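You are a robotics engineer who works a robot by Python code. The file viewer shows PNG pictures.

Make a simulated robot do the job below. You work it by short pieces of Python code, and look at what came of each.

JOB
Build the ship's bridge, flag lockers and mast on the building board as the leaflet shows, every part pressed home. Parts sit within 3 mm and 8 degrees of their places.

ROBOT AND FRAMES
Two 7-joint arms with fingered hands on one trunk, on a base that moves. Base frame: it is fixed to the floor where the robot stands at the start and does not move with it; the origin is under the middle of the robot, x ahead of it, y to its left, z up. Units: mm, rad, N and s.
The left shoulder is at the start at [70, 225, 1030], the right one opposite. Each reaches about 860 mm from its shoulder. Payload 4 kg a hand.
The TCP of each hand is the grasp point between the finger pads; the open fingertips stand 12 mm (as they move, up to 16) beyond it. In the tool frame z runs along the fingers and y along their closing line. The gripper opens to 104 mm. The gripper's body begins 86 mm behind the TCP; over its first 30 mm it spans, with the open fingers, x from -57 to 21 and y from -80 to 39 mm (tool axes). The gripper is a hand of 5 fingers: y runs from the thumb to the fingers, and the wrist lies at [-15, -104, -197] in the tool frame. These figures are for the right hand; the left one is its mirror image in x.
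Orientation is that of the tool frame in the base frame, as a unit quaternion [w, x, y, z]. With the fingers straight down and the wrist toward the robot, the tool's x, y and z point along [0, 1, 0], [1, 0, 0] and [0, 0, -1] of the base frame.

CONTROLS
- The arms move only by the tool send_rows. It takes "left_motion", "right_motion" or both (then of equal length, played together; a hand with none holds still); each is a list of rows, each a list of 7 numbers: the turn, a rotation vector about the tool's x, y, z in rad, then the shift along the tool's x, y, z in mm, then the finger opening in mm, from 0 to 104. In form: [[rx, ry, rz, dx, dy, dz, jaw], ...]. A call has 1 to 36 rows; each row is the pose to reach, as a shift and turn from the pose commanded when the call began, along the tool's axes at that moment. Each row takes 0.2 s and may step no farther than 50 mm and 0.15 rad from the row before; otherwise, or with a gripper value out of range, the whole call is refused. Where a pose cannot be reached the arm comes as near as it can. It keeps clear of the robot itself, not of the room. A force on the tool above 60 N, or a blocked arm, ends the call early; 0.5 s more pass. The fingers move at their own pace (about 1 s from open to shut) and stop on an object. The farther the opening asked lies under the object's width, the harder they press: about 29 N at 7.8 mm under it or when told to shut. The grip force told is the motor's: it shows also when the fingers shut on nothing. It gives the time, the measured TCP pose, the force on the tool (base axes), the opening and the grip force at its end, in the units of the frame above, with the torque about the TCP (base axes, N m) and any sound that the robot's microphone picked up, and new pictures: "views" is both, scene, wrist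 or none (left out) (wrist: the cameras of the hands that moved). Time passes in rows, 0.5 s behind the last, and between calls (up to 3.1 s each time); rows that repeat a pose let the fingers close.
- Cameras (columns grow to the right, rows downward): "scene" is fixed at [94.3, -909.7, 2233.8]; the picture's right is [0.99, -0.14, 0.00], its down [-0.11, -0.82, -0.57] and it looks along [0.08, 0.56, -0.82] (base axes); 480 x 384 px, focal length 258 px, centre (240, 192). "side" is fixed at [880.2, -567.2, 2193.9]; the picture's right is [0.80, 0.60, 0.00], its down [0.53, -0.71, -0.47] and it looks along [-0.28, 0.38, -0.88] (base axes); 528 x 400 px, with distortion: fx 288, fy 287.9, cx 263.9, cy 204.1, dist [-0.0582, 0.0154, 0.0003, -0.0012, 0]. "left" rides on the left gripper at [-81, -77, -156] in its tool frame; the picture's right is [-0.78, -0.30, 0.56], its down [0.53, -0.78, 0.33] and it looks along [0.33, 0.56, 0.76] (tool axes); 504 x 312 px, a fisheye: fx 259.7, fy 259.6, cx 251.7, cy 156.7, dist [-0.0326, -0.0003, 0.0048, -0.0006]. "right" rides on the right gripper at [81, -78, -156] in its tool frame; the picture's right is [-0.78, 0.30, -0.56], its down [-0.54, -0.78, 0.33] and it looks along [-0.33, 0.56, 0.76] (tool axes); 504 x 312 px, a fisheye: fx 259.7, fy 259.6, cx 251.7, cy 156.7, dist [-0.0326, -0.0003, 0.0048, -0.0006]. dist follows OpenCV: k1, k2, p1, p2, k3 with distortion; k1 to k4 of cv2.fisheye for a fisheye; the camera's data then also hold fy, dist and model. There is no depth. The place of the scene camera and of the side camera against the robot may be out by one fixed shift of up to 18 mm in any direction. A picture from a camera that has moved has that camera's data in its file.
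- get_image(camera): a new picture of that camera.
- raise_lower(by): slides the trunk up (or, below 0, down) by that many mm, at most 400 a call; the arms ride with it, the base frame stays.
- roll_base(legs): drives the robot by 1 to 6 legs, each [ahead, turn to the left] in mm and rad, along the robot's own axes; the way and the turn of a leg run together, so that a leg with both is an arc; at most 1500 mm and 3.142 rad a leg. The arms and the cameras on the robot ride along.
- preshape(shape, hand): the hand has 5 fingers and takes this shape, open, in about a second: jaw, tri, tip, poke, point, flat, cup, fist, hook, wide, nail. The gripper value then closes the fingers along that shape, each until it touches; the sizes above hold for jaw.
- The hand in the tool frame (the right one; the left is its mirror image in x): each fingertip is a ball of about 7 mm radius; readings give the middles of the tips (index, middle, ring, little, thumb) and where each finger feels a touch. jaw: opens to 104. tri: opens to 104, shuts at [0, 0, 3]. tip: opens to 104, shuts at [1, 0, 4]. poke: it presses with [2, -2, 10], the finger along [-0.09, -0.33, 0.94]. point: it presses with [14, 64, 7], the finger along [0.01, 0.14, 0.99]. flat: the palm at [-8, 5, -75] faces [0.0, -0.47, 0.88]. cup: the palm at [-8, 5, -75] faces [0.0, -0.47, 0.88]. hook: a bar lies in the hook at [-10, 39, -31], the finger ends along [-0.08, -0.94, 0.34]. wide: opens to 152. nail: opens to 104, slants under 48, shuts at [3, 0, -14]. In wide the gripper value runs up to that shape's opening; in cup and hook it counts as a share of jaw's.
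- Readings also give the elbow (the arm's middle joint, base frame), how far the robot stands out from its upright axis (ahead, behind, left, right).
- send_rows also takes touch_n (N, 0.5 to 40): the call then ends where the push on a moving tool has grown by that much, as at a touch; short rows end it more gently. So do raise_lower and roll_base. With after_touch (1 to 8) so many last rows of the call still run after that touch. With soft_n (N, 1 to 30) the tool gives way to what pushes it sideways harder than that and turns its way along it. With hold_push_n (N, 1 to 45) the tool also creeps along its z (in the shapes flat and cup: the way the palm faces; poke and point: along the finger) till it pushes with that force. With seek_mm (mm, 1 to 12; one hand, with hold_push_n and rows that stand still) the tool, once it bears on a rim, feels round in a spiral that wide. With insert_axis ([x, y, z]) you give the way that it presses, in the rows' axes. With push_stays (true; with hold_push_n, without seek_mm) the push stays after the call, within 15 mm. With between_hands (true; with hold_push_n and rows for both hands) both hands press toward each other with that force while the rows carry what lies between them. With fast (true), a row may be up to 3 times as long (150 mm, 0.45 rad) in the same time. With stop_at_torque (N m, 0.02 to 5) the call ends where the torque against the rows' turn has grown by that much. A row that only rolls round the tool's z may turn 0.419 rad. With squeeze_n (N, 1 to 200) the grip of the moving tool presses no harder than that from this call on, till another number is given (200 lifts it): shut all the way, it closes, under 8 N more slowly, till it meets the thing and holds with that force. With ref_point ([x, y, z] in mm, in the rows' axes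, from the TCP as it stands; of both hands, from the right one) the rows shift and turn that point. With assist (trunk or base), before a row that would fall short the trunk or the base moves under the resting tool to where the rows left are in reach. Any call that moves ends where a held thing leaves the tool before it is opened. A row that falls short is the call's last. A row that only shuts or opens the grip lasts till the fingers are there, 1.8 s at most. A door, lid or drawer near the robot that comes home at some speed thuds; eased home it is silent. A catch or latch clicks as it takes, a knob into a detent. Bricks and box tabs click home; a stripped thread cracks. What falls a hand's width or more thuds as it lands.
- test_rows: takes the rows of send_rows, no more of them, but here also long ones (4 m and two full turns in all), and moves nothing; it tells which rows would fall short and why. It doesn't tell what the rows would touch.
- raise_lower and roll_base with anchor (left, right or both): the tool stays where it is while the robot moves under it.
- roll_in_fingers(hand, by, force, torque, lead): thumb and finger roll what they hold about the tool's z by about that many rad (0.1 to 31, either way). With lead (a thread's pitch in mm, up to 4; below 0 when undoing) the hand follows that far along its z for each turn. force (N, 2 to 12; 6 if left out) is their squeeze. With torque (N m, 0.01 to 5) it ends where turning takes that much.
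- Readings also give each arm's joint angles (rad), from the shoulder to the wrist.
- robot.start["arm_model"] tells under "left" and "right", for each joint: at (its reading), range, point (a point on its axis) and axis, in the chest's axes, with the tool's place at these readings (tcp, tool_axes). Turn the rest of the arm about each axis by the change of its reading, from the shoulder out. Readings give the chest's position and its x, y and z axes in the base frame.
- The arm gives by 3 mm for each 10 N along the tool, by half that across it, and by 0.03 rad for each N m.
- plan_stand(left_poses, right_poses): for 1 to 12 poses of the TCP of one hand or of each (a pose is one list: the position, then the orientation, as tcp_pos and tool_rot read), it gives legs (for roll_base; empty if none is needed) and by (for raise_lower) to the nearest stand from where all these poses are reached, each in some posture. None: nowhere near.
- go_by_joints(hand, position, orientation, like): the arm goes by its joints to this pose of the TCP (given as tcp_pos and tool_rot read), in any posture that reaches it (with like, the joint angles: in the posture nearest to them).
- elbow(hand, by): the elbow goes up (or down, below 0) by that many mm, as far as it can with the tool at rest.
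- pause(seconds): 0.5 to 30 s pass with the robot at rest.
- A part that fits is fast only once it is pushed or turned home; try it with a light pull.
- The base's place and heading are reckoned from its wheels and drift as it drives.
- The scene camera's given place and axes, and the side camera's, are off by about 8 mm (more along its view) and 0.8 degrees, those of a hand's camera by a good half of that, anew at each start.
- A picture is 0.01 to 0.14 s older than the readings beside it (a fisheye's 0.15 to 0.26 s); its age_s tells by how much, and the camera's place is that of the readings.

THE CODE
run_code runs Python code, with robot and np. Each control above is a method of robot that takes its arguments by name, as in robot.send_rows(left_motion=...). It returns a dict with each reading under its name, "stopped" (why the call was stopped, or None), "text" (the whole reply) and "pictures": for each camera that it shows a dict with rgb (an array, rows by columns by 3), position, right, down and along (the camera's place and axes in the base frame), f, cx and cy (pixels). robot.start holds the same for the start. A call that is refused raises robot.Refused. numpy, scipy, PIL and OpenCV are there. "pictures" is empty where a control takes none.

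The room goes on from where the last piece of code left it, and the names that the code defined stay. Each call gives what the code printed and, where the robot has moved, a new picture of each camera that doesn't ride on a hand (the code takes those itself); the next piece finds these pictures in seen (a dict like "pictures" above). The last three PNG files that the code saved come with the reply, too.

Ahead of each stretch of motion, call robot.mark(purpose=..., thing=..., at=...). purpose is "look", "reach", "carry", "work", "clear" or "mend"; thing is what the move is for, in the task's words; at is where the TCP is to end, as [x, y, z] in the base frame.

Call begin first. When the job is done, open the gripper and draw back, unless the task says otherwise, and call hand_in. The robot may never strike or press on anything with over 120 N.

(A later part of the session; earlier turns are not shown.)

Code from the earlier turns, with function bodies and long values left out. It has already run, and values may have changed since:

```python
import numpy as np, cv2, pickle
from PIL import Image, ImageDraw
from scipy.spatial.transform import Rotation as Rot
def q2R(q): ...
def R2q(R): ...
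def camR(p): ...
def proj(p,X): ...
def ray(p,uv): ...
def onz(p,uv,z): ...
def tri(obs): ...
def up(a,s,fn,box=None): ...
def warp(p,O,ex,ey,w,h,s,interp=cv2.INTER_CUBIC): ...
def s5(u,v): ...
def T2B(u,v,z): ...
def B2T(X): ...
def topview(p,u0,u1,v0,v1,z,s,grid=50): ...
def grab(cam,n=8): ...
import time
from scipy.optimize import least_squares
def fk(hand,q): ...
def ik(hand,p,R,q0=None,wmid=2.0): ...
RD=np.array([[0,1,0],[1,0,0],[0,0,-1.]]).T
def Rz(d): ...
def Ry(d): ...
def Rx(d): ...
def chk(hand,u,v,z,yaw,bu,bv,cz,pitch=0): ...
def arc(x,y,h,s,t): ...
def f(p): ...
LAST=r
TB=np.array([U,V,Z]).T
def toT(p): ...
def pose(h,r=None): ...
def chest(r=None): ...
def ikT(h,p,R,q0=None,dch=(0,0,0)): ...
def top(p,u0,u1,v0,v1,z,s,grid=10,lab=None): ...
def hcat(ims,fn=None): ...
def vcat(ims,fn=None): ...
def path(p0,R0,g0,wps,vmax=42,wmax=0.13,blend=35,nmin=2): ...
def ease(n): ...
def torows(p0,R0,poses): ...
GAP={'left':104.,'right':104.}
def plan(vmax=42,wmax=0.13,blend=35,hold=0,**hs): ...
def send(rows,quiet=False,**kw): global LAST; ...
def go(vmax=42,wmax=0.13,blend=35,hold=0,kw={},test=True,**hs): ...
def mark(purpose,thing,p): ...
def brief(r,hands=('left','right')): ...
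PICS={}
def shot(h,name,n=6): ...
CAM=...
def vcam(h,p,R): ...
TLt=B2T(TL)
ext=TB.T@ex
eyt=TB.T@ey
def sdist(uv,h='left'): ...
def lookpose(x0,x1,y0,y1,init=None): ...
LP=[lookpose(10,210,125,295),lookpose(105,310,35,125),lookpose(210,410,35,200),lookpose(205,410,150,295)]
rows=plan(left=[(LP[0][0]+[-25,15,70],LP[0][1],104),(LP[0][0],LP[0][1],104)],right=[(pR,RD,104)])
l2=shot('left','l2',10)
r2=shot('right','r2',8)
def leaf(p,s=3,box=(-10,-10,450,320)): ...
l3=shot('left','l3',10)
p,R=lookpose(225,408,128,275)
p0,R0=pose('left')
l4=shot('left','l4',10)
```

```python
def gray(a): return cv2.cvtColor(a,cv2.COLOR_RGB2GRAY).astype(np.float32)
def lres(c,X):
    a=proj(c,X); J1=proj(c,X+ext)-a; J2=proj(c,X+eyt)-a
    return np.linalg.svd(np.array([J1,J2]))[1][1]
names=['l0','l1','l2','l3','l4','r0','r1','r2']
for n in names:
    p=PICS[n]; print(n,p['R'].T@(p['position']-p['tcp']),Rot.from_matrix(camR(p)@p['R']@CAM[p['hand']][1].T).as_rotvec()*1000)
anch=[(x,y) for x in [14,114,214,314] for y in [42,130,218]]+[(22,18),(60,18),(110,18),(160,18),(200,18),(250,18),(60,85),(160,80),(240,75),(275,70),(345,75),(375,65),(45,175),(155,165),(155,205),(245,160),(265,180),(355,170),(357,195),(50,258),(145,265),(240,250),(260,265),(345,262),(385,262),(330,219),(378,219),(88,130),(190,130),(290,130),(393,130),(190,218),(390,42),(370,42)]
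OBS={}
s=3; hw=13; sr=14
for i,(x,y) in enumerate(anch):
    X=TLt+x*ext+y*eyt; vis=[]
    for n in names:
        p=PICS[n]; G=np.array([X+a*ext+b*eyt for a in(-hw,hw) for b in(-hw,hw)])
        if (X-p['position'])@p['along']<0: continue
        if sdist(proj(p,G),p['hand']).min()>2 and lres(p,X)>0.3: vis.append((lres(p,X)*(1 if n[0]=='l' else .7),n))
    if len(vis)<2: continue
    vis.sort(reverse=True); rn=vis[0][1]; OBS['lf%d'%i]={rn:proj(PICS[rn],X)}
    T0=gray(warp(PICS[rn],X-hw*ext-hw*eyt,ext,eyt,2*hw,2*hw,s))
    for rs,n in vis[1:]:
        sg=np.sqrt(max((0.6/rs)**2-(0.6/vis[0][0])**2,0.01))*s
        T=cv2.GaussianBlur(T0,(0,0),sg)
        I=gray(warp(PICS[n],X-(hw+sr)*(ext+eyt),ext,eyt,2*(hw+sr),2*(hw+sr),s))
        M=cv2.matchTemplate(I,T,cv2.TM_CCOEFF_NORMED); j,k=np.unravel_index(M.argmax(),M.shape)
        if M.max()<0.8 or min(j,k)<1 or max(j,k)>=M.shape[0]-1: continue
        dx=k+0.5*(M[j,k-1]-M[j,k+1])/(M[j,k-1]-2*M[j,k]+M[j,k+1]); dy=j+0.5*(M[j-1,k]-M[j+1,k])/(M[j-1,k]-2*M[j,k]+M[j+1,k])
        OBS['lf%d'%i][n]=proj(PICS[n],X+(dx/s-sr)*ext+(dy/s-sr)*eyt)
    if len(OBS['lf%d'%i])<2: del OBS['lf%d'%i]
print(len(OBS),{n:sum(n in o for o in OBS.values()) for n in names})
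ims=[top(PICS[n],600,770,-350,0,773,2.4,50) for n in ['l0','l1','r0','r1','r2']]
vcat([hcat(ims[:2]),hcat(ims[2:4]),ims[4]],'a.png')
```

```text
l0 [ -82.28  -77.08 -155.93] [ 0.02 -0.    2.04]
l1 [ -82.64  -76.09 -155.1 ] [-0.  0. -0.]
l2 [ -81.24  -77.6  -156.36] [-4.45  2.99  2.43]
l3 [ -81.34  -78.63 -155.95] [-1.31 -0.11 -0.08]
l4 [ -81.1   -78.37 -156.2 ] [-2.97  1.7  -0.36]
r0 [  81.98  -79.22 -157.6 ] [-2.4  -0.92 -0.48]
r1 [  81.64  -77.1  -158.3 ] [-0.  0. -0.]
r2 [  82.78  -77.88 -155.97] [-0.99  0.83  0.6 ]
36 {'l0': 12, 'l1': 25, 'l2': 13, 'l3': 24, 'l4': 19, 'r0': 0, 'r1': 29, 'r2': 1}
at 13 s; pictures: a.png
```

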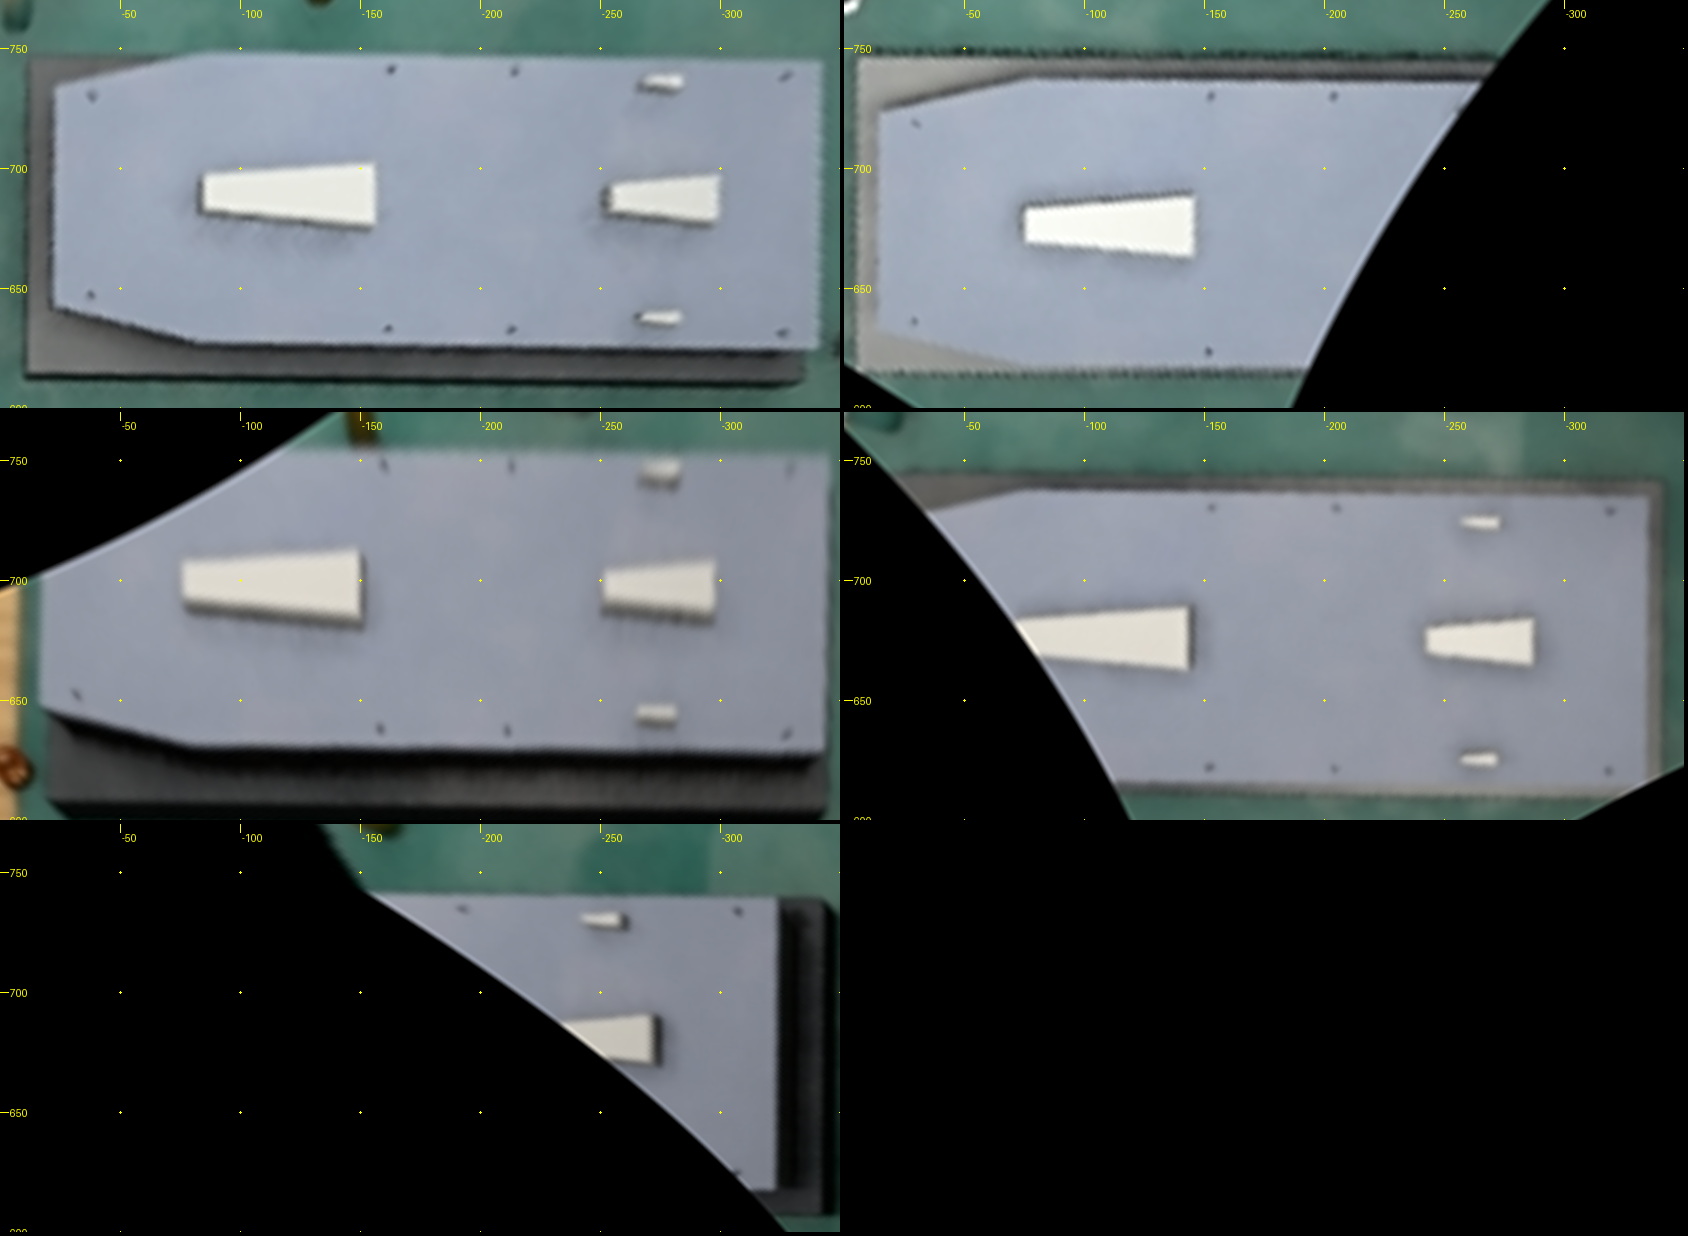

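```python
def spot(p,u,v,z,rad=4,sg=1.0,sign=-1):
    s=5; I=gray(warp(p,[u+rad*2,v+rad*2,z],[0,-1,0],[-1,0,0],4*rad,4*rad,s))
    D=sign*(cv2.GaussianBlur(I,(0,0),sg*s)-cv2.GaussianBlur(I,(0,0),2*sg*s))
    n=I.shape[0]; yy,xx=np.mgrid[:n,:n]; D2=np.where(np.hypot(xx-n/2,yy-n/2)<rad*s*.8,D,-1e9)
    j,k=np.unravel_index(D2.argmax(),D.shape)
    dx=k+.5+0.5*(D[j,k-1]-D[j,k+1])/(D[j,k-1]-2*D[j,k]+D[j,k+1]); dy=j+.5+0.5*(D[j-1,k]-D[j+1,k])/(D[j-1,k]-2*D[j,k]+D[j+1,k])
    X=np.array([u+2*rad-dy/s,v+2*rad-dx/s,z]); return proj(p,X),D[j,k],X
off={'l0':(0,0),'l1':(844,0),'r0':(0,412),'r1':(844,412),'r2':(0,824)}
man={'l0':[(92,96),(91,295),(391,70),(388,329),(515,71),(512,330),(785,76),(783,333)],
 'l1':[(916,123),(914,321),(1211,96),(1209,352),(1333,96),None,None,None],
 'r0':[None,(76,695),(384,465),(380,729),(512,466),(507,731),(790,468),(787,734)],
 'r1':[None,None,(1212,508),(1210,767),(1336,508),(1335,769),(1610,511),(1609,771)],
 'r2':[None,None,None,None,(462,909),None,(738,911),None]}
for n,l in man.items():
    for i,xy in enumerate(l):
        if xy is None: continue
        u=770-(xy[1]-off[n][1])/2.4; v=0-(xy[0]-off[n][0])/2.4
        uv,d,X=spot(PICS[n],u,v,773,rad=2.5); OBS.setdefault('sc%d'%i,{})[n]=uv
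# the mat's corner
OBS['matc']={'r2':np.array([499/3,876/3])}; del OBS['matc']
def adj(p,he,dv=None,base=None):
    c=dict(p); M=np.array([p['raw'][k] for k in('right','down','along')]); o=p['raw']['position'].copy()
    Rt=M.T@CAM[p['hand']][1]   # tool axes
    o=o+Rt@he[:3]; M=M@(Rt@Rot.from_rotvec(he[3:]*1e-3).as_matrix()@Rt.T).T
    if dv is not None:
        o=o+dv[:3]; M=M@Rot.from_rotvec(dv[3:]*1e-3).as_matrix().T
    if base is not None:
        Q=Rot.from_rotvec([0,0,base[2]*1e-3]).as_matrix(); c0=np.array([700,-150,0]); o=Q@(o-c0)+c0+[base[0],base[1],0]; M=M@Q.T
    c['position']=o; c['right'],c['down'],c['along']=M; return c
from scipy.sparse import lil_matrix
EPOCH={'l0':0,'r0':0}
def BA(names,sp=0.5,sr=1.5,spx=0.25,extra=None,verbose=True,src='cam'):
    keys=[k for k in OBS if sum(n in names for n in OBS[k])>=2]
    eps=sorted(set(EPOCH.get(n,1) for n in names)-{1})
    X0=np.array([tri([(PICS[n],uv) for n,uv in OBS[k].items() if n in names])[0] for k in keys])
    nv=len(names); o1=12; o2=o1+3*len(eps); o3=o2+6*nv
    idx={n:[i for i,k in enumerate(keys) if n in OBS[k]] for n in names}
    uvs={n:np.array([OBS[keys[i]][n] for i in idx[n]]) for n in names}
    sc=[i for i,k in enumerate(keys) if k.startswith('sc')]; lf=[i for i,k in enumerate(keys) if k.startswith('lf')]
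    def cams(x):
        out={}
        for j,n in enumerate(names):
            e=EPOCH.get(n,1); b=None if e==1 else x[o1+3*eps.index(e):o1+3*eps.index(e)+3]
            out[n]=adj(PICS[n],x[:6] if PICS[n]['hand']=='left' else x[6:12],x[o2+6*j:o2+6*j+6],b)
        return out
    def f(x,parts=False):
        X=x[o3:].reshape(-1,3); C=cams(x); rs={}
        for n in names:
            if idx[n]: rs[n]=(proj(C[n],X[idx[n]])-uvs[n])
        if parts: return rs
        r=np.concatenate([v.ravel() for v in rs.values()])/spx; r=r/np.sqrt(np.sqrt(1+(r/2)**2))
        pri=[x[:12]/np.array([3,3,3,6,6,6]*2),x[o1:o2]/15,x[o2:o3]/np.tile([sp]*3+[sr]*3,nv)]
        if sc: pri.append((X[sc,2]-X[sc,2].mean())/0.1)
        if lf:
            Y=X[lf]-X[lf].mean(0); w,vv=np.linalg.eigh(Y.T@Y); nn=vv[:,0]*np.sign(vv[2,0]); pri.append(Y@nn/0.1)
        if extra: pri.append(extra(x,dict(zip(keys,X))))
        return np.concatenate([r]+pri)
    s=least_squares(f,np.r_[np.zeros(o3),X0.ravel()],method='lm' ,max_nfev=8000)
    x=s.x; cov=np.sqrt(np.diag(np.linalg.inv(s.jac.T@s.jac)))
    if verbose:
        print('cost',s.cost,'HE L',x[:6],'+-',cov[:6]); print('HE R',x[6:12],'+-',cov[6:12],'base',x[o1:o2])
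        rs=f(x,True)
        for j,n in enumerate(names): print(n,x[o2+6*j:o2+6*j+6],'rms',np.sqrt((rs[n]**2).mean()).round(2) if n in rs else None,len(idx[n]))
    return x[:6],x[6:12],cams(x),dict(zip(keys,x[o3:].reshape(-1,3)))
t=time.time(); heL,heR,CC,XX=BA(names); print(time.time()-t)
for k in XX:
    if k.startswith('sc'): print(k,XX[k])
```

```text
cost 31.477053311010454 HE L [-2.8  -0.87 -3.27 -1.44 -4.44  6.01] +- [1.56 1.24 1.55 1.82 1.69 2.17]
HE R [ 2.96  1.56 -0.76 -1.08  2.94  2.31] +- [1.67 1.55 1.65 2.15 2.05 2.32] base [0.29 7.8  4.37]
l0 [-0.06  0.27 -0.06  0.72 -0.17  0.  ] rms 0.1 20
l1 [ 0.12  0.24 -0.08  0.7  -0.39  1.73] rms 0.09 30
l2 [-0.72 -0.46  0.36 -1.4   0.68 -0.81] rms 0.12 13
l3 [ 0.03 -0.27  0.43  1.34 -0.59 -0.71] rms 0.06 24
l4 [ 0.65  0.17 -0.67 -1.03 -0.4  -0.82] rms 0.08 19
r0 [ 0.06 -0.26  0.11 -0.84 -0.38 -0.35] rms 0.05 7
r1 [-0.06  0.28 -0.49  0.11  1.2   0.96] rms 0.09 35
r2 [-0.02  0.03  0.4   0.8  -0.68 -0.75] rms 0.18 3
2.230618476867676
sc0 [719.86 -33.75 791.22]
sc1 [640.15 -33.12 791.23]
sc2 [ 730.51 -153.62  791.24]
sc3 [ 626.65 -152.46  791.23]
sc4 [ 730.03 -203.58  791.22]
sc5 [ 625.98 -202.31  791.23]
sc6 [ 728.53 -312.96  791.22]
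sc7 [ 624.77 -311.75  791.21]
at 13 s; pictures: none, as the robot has not moved
```

```python
lib4 = r'''
from scipy import ndimage as ndi
def setcams():
    for n in PICS:
        c=CC[n] if n in CC else adj(PICS[n],heL if PICS[n]['hand']=='left' else heR)
        for k in ['position','right','down','along']: PICS[n][k]=c[k]
def shotc(h,name,n=6):
    p=shot(h,name,n); c=adj(p,heL if h=='left' else heR)
    for k in ['position','right','down','along']: p[k]=c[k]
    # the hand's pose, from the settled camera reading
    M=np.array([p['raw'][k] for k in('right','down','along')]); p['Rc']=M.T@CAMN[h][1]; p['tcpc']=p['raw']['position']-p['Rc']@CAMN[h][0]
    return p
def place(pts,u,v,z,yaw):
    """local x = toward the bow (+v at yaw 0), local y = to port (-u at yaw 0)"""
    pts=np.asarray(pts,float)
    if pts.shape[1]==2: pts=np.c_[pts,np.zeros(len(pts))]
    return pts@Rz(90+yaw).T+[u,v,z]
def segs(poly,closed=True,skip=()):
    n=len(poly); return [(poly[i],poly[(i+1)%n]) for i in range(n if closed else n-1) if i not in skip]
def samples(sg,step=3.,trim=1.5):
    out=[]
    for a,b in sg:
        out.append((a,b))
    return out
def edgefit(model,x0,views,free=None,rng=(2.5,1.5,1.0),step=2.5,thr=4,mask=True,prior=None,verbose=True):
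    """model(x,name)-> list of 3D segments; views: names of pictures"""
    x=np.array(x0,float); free=list(range(len(x))) if free is None else free
    ims={n:[cv2.GaussianBlur(PICS[n]['rgb'][...,c].astype(np.float32),(0,0),0.5) for c in range(3)] for n in views}
    for R_ in rng:
        meas=[]
        for n in views:
            p=PICS[n]
            for si,(a,b) in enumerate(model(x,n)):
                Lp=np.linalg.norm(proj(p,a)-proj(p,b)); k=max(1,int(Lp/step)); tr=min(0.35,1.5/max(Lp,1e-3))
                ts=np.linspace(tr,1-tr,k) if k>1 else np.array([.5])
                X=a+ts[:,None]*(b-a); uv=proj(p,X); tg=proj(p,X+(b-a)*1e-3)-uv; tg/=np.linalg.norm(tg,axis=1)[:,None]+1e-12; nr=np.c_[-tg[:,1],tg[:,0]]
                ok=(uv[:,0]>3)&(uv[:,0]<501)&(uv[:,1]>3)&(uv[:,1]<309)&((X-p['position'])@p['along']>0)
                if mask: ok&=(p['sd'](uv) if 'sd' in p else sdist(uv,p['hand']))>2
                d=np.arange(-R_-.5,R_+.51,.25)
                for j in np.where(ok)[0]:
                    pr=np.array([np.mean([ndi.map_coordinates(I,[uv[j,1]+d*nr[j,1]+w*tg[j,1]-.5,uv[j,0]+d*nr[j,0]+w*tg[j,0]-.5],order=1) for w in(-.7,0,.7)],0) for I in ims[n]])
                    g=np.linalg.norm(pr[:,4:]-pr[:,:-4],axis=0); dd=d[2:-2]; m=(g*np.exp(-.5*(dd/R_/1.5)**2)).argmax()
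                    while 0<m<len(g)-1 and max(g[m-1],g[m+1])>g[m]: m+=1 if g[m+1]>g[m-1] else -1
                    if m==0 or m==len(g)-1 or g[m]<thr: continue
                    e=dd[m]+.25*.5*(g[m-1]-g[m+1])/(g[m-1]-2*g[m]+g[m+1]-1e-9)
                    meas.append((n,si,ts[j],uv[j]+e*nr[j],nr[j]))
        def f(y,lst=False):
            xx=x.copy(); xx[free]=y; out=[]
            for n in views:
                ms=[m for m in meas if m[0]==n]
                if not ms: continue
                S_=model(xx,n); X=np.array([S_[m[1]][0]+m[2]*(S_[m[1]][1]-S_[m[1]][0]) for m in ms])
                out.append(((proj(PICS[n],X)-np.array([m[3] for m in ms]))*np.array([m[4] for m in ms])).sum(1))
            if lst: return out
            out.append((y-np.array(x0,float)[free])*0.01)
            if prior: out.append(prior(xx))
            return np.concatenate(out)
        s=least_squares(f,x[free],loss='cauchy',f_scale=0.3); x[free]=s.x
    if verbose: print('fit',x,'n',[len(o) for o in f(s.x,True)],'med',[float(np.median(np.abs(o)).round(2)) for o in f(s.x,True)])
    return x
def overlay(n,sg,s=6,pad=14,pts=(),box=None,gam=1.0):
    p=PICS[n]; Ls=[proj(p,np.linspace(a,b,8)) for a,b in sg]; Q=[proj(p,np.asarray(q,float)) for q in pts]
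    al=np.vstack(Ls+[q[None] for q in Q])
    if box is None: box=(int(max(0,al[:,0].min()-pad)),int(max(0,al[:,1].min()-pad)),int(min(504,al[:,0].max()+pad)),int(min(312,al[:,1].max()+pad)))
    if box[2]<=box[0] or box[3]<=box[1]: return Image.new('RGB',(10,10))
    a=p['rgb'] if gam==1 else (255*(p['rgb']/255.)**gam).astype(np.uint8)
    im=Image.fromarray(a).crop(box); im=im.resize((int(im.width*s),int(im.height*s)),Image.BICUBIC); d=ImageDraw.Draw(im)
    for l in Ls: d.line([tuple((q-box[:2])*s) for q in l],fill=(255,0,0))
    for q in Q:
        q=(q-box[:2])*s; d.line([q[0]-4,q[1],q[0]+4,q[1]],fill=(255,255,0)); d.line([q[0],q[1]-4,q[0],q[1]+4],fill=(255,255,0))
    d.text((2,2),'%s %s x%g'%(n,box[:2],s),fill='yellow')
    return im
def trap(x,y,L,w0,w1,z=0,rot=0):
    P_=np.array([[L/2,w0/2,0],[-L/2,w1/2,0],[-L/2,-w1/2,0],[L/2,-w0/2,0]]); return P_@Rz(rot).T+[x,y,z]
'''
open('lib4.py','w').write(lib4); exec(lib4)
CAMN={}
for h in ['left','right']:
    ps=[PICS[n] for n in PICS if PICS[n]['hand']==h]
    M=np.mean([np.array([p['raw'][k] for k in('right','down','along')])@p['R'] for p in ps],0); u_,_,vt=np.linalg.svd(M)
    CAMN[h]=(np.mean([p['R'].T@(p['raw']['position']-p['tcp']) for p in ps],0),u_@vt)
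print(CAMN)
setcams()
ims=[top(PICS[n],580,700,-580,-390,778,4.2,10) for n in ['l0','r2']]
ims2=[top(PICS[n],780,920,-330,-150,778,3,10) for n in ['l0','l1','r1']]
vcat([hcat(ims),hcat(ims2)],'a.png')
```

```text
{'left': (array([ -81.72,  -77.55, -155.91]), array([[-0.78, -0.3 ,  0.56],
       [ 0.53, -0.78,  0.33],
       [ 0.33,  0.55,  0.76]])), 'right': (array([  82.13,  -78.07, -157.29]), array([[-0.78,  0.3 , -0.56],
       [-0.53, -0.78,  0.33],
       [-0.33,  0.56,  0.76]]))}
at 13 s; pictures: a.png
```

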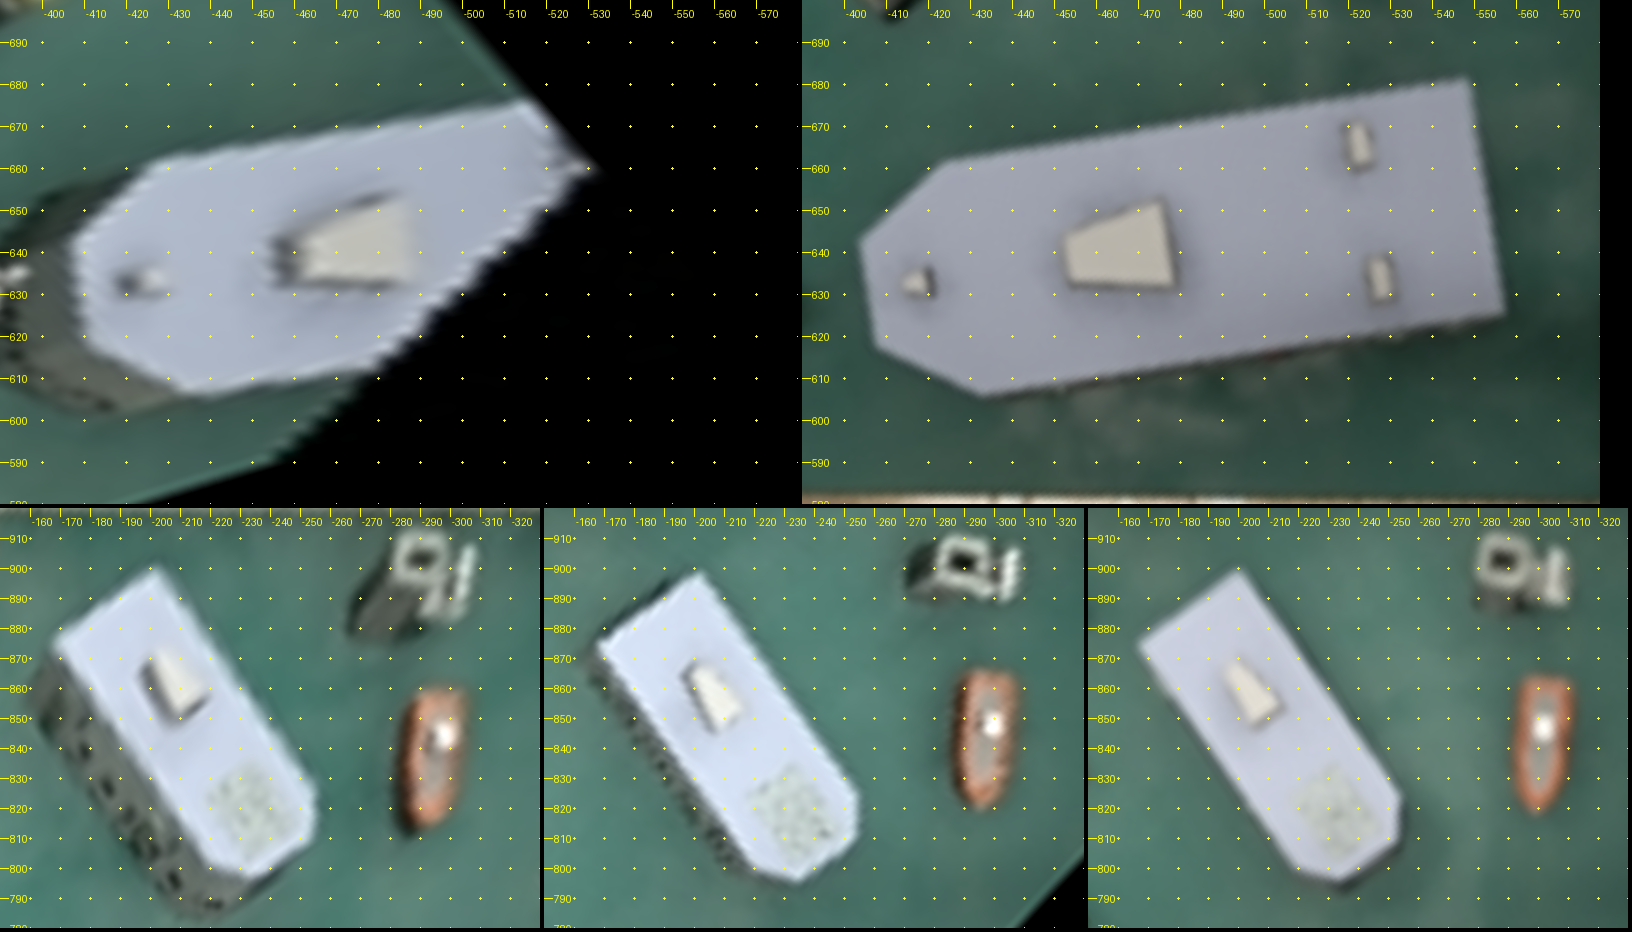

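```python
def symp(h): return np.array([(x,y) for x,y in h]+[(x,-y) for x,y in h[::-1]],float)
def W(sg,u,v,z,yaw): return [tuple(place(np.array([a,b]),u,v,z,yaw)) for a,b in sg]
def p3(P_,z=0): P_=np.asarray(P_,float); return np.c_[P_,np.full(len(P_),z)] if P_.shape[1]==2 else P_
# deck: origin at its middle
def deck(x,n=None):
    u,v,z,yaw,L_,w,wb,xb,k1x,k1L,k1a,k1b,k2x,k2L,k2a,k2b,kh,bx,by,bL,ba,bb,bh=x
    sg=segs(p3(symp([(L_/2,wb),(xb,w),(-L_/2,w)])))+segs(trap(k1x,0,k1L,k1a,k1b,kh))+segs(trap(k2x,0,k2L,k2a,k2b,kh))+segs(trap(bx,by,bL,ba,bb,bh))+segs(trap(bx,-by,bL,ba,bb,bh))
    return W(sg,u,v,z,yaw)
xd=edgefit(deck,[678,-173,791,-0.6,310,58,44,95,60,68,15,25,-88,42,12,19,5,-88,47,14,4,6,4],['l0','l1','r0','r1','r2'],rng=(2.5,2,1.5,1))
def fwd(x,n=None):
    u,v,z,yaw,L_,w,wb,xb,kx,kL,ka,kb,kh=x
    return W(segs(p3(symp([(L_/2,wb),(xb,w),(-L_/2,w)])))+segs(trap(kx,0,kL,ka,kb,kh)),u,v,z,yaw)
xf=edgefit(fwd,[642.5,-480,780,8.5,150,28,13,52,14,24,12,20,5],['l0','r0','r2'],rng=(2.5,2,1.5,1))
def aft(x,n=None):
    u,v,z,yaw,L_,w,wb,xb,kx,kL,ka,kb,kh=x
    return W(segs(p3(symp([(L_/2,w),(xb,w),(-L_/2,wb)])))+segs(trap(kx,0,kL,ka,kb,kh)),u,v,z,yaw)
xa=edgefit(aft,[845,-213.5,778,-55,102,20,11,-42,15,20,7,11,5],['l0','l1','r1','r2','l2'],rng=(2.5,2,1.5,1))
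vcat([hcat([overlay('r1',deck(xd),4),overlay('r2',fwd(xf),5)]),hcat([overlay('l0',deck(xd),3),overlay('l1',aft(xa),6),overlay('r1',aft(xa),6)])],'a.png')
im=leaf(l4,14,(304,238,100,50)); Image.fromarray((255*(im/255.)**0.6).astype(np.uint8)).save('b.png')
```

```text
fit [ 678.22 -173.14  790.55   -0.7   309.25   58.33   44.07   95.05   61.87   67.67   13.45   24.41  -87.5    41.92   10.02   18.21    5.81  -87.73   47.03
   13.8     3.36    4.75    4.38] n [231, 121, 233, 188, 76] med [0.11, 0.12, 0.19, 0.09, 0.22]
fit [ 641.29 -479.39  780.65    9.01  148.03   28.04   12.65   50.87   14.     23.11    9.98   19.23    4.28] n [13, 19, 146] med [0.04, 0.13, 0.06]
fit [ 844.44 -214.02  779.12  -54.8   104.02   21.16   11.25  -39.98   16.36   19.89    4.64   11.53    4.27] n [50, 54, 69, 34, 40] med [0.15, 0.08, 0.23, 0.16, 0.11]
at 13 s; pictures: a.png, b.png
```

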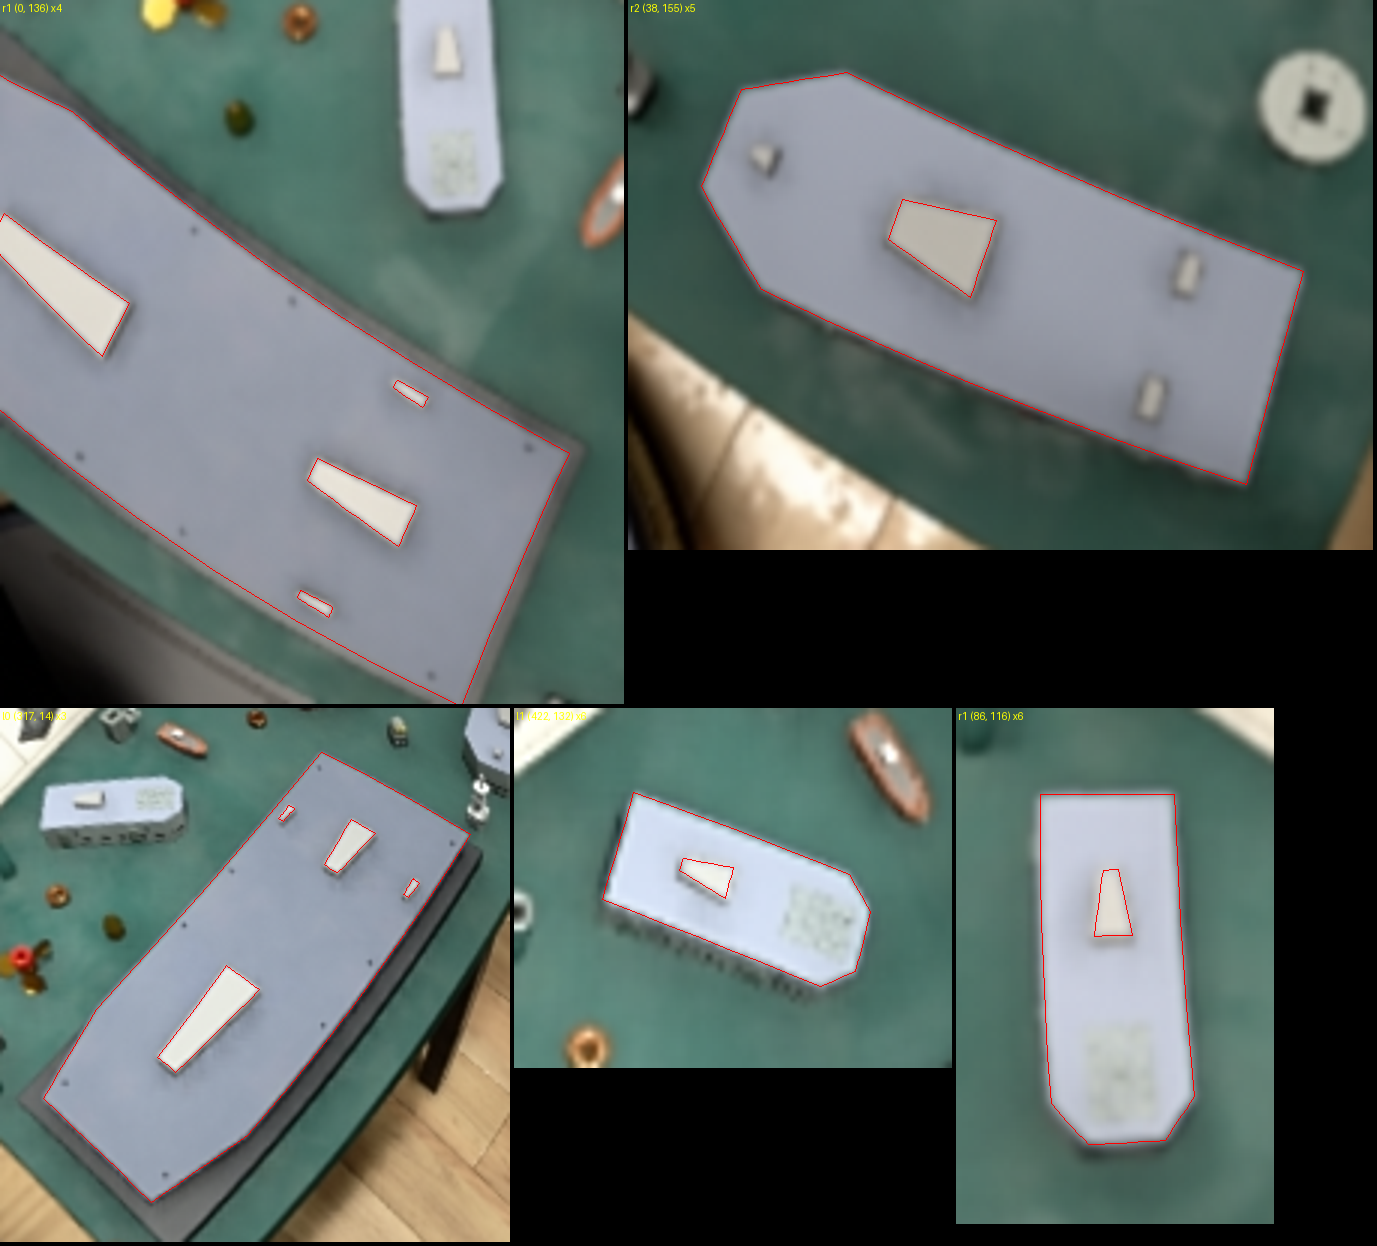

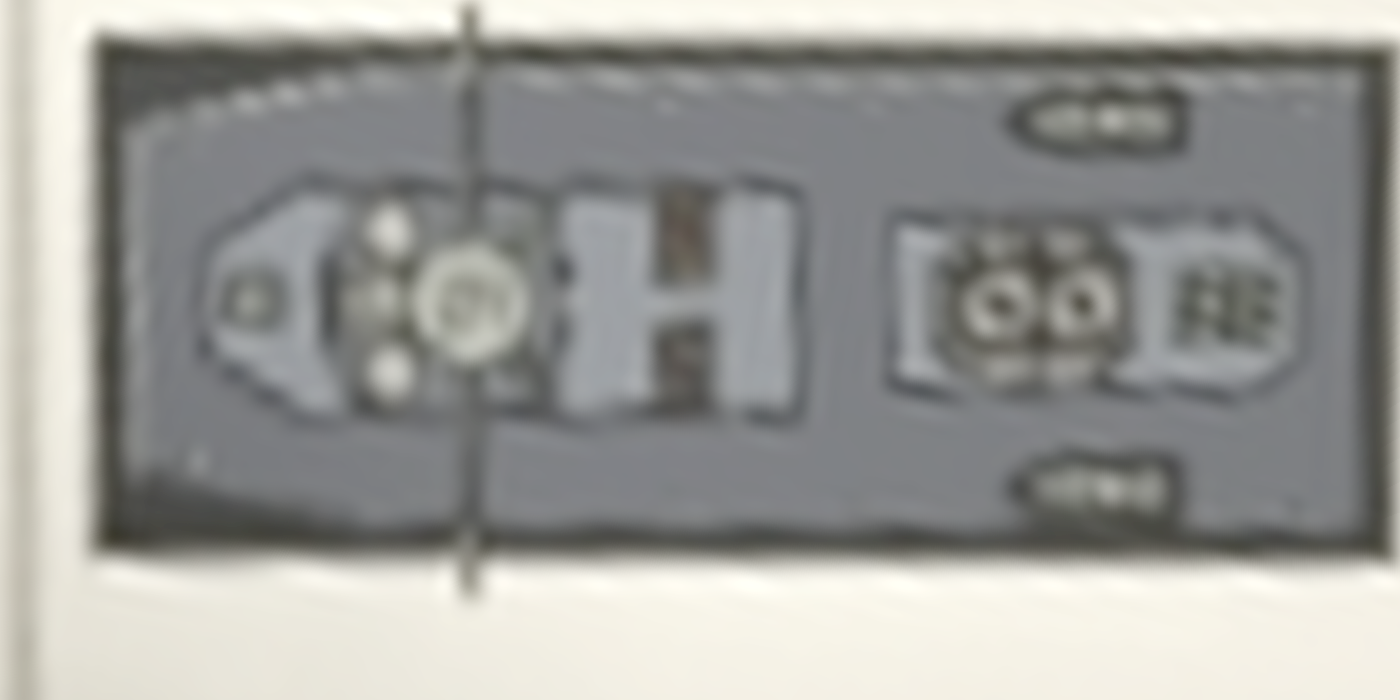

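```python
def RY(yaw): return Rz(yaw)@RD
def usepose(h,p):
    """take the settled pose from a picture's reading, averaged with the move's own"""
    global LAST
    P_=(p['tcp']+p['tcpc'])/2; u_,_,vt=np.linalg.svd(p['R']+p['Rc']); p['tcpm']=P_; p['Rm']=u_@vt
    LAST=dict(LAST); LAST[h+'_tcp_pos']=list(TB@P_); LAST[h+'_tool_rot']=R2q(TB@p['Rm'])
def pre(shape,h):
    global LAST
    r=robot.preshape(shape=shape,hand=h); LAST=r; GAP[h]=104.; print(r['stopped'],r[h+'_finger_gap'],r[h+'_fingertips']); return r
pL=np.array([844.4,-214,825]); pR=np.array([641.3,-479.4,825])
print(ikT('left',pL,RY(-54.8)),ikT('right',pR,RY(9)))
mark('reach','deckhouses',pR)
pre('tri','left'); pre('tri','right')
pl,Rl=pose('left'); pr,Rr_=pose('right')
rows=plan(left=[(pL+[0,0,45],RY(-45),80),(pL,RY(-54.8),70)],right=[(pR+[0,0,35],RY(9),90),(pR,RY(9),84)])
print(len(rows['left_motion']),robot.test_rows(**rows)['text'])
```

```text
(array([ 1.05,  0.27, -1.28,  1.37,  1.  , -0.95,  0.08]), np.float64(0.0), np.float64(0.0), array([ 620.14,  135.77, 1024.96])) (array([-0.46,  1.  ,  0.11,  2.32,  0.66, -1.05,  0.46]), np.float64(0.0), np.float64(0.0), array([ 267.86, -659.15, 1013.38]))
None 102.1 [[-7.4, 58.1, 3.3], [9.0, 58.8, 3.0], [24.6, -6.7, -51.6], [36.8, -8.5, -55.7], [-0.1, -58.8, 2.7]]
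None 102.1 [[7.5, 58.3, 2.1], [-8.9, 58.8, 3.0], [-24.5, -7.3, -52.4], [-36.8, -9.0, -55.9], [-0.1, -59.0, 1.8]]
13 every row is in reach
left fingertips at the last pose, as now bent (base frame): [[910.0, -28.0, 820.0], [922.0, -16.0, 819.0], [881.0, 39.0, 878.0], [886.0, 48.0, 884.0], [824.0, 53.0, 821.0]]
right fingertips at the last pose, as now bent (base frame): [[793.0, -265.0, 820.0], [801.0, -280.0, 819.0], [748.0, -322.0, 876.0], [751.0, -334.0, 879.0], [690.0, -321.0, 822.0]]
at 15 s; pictures: scene, side
```

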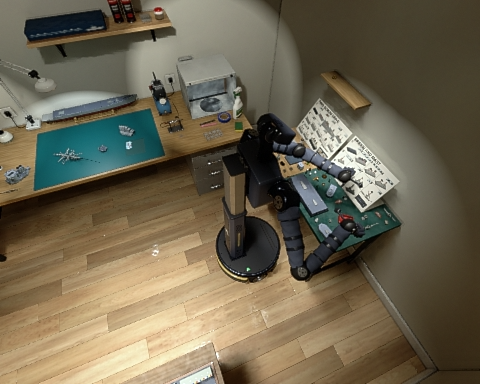

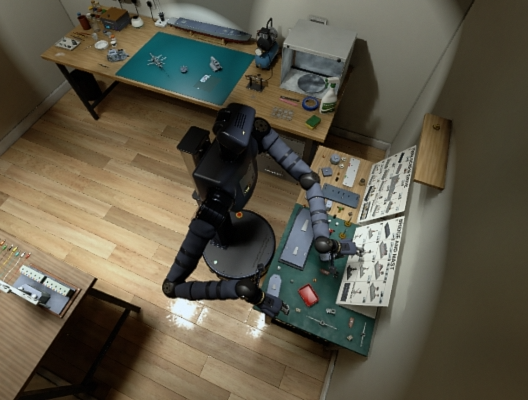

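```python
r=send(rows)
l5=shotc('left','l5'); r3=shotc('right','r3')
for p in [l5,r3]: print(p['tcp'],p['tcpc'],Rot.from_matrix(p['Rc']@p['R'].T).as_rotvec()*1e3,p['tips'])
def tipsT(p): return p['tcpc']+p['tips']@p['Rc'].T
FB=(0,0,504,312)
overlay('l5',aft(xa)+deck(xd),3,pts=tipsT(l5),box=FB,gam=.7).save('l.png'); overlay('r3',fwd(xf)+deck(xd),3,pts=tipsT(r3),box=FB,gam=.7).save('r.png')
```

```text
t 18.0 stopped None
left T [ 845.15 -214.8   823.4 ] ypr [-54.63  -0.2    0.16] F [ 0.42  0.4  -0.8 ] M [0.01 0.04 0.04] gap 66.0 grip 0.0 q [1.203, 0.293, -1.52, 1.365, 1.115, -0.806, 0.195]
right T [ 641.41 -480.69  822.6 ] ypr [8.63 0.   0.  ] F [-0.2  -0.36  0.2 ] M [-0.01  0.01  0.01] gap 83.8 grip 0.1 q [-0.438, 0.859, 0.159, 2.314, 0.66, -1.129, 0.323]
   left joints allow a turn about the tool's z of : [1.222, -2.094]
   right joints allow a turn about the tool's z of : [1.745, -3.84]
[ 845.15 -214.8   823.4 ] [ 844.53 -215.86  824.6 ] [ 2.04 -0.42 -0.5 ] [[ -7.7  41.    4. ]
 [  9.1  40.6   4.1]
 [ 25.   -7.5 -55.6]
 [ 36.2  -8.  -61.9]
 [ -1.1 -39.1   2.6]]
[ 641.41 -480.69  822.6 ] [ 640.88 -481.59  822.35] [-2.77 -0.65  2.65] [[  8.9  49.    4.8]
 [ -8.8  49.1   3.9]
 [-24.8  -7.2 -54.6]
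 [-36.1  -8.5 -62.2]
 [  0.  -49.7   3.6]]
at 18 s; pictures: scene, side, l.png, r.png
```

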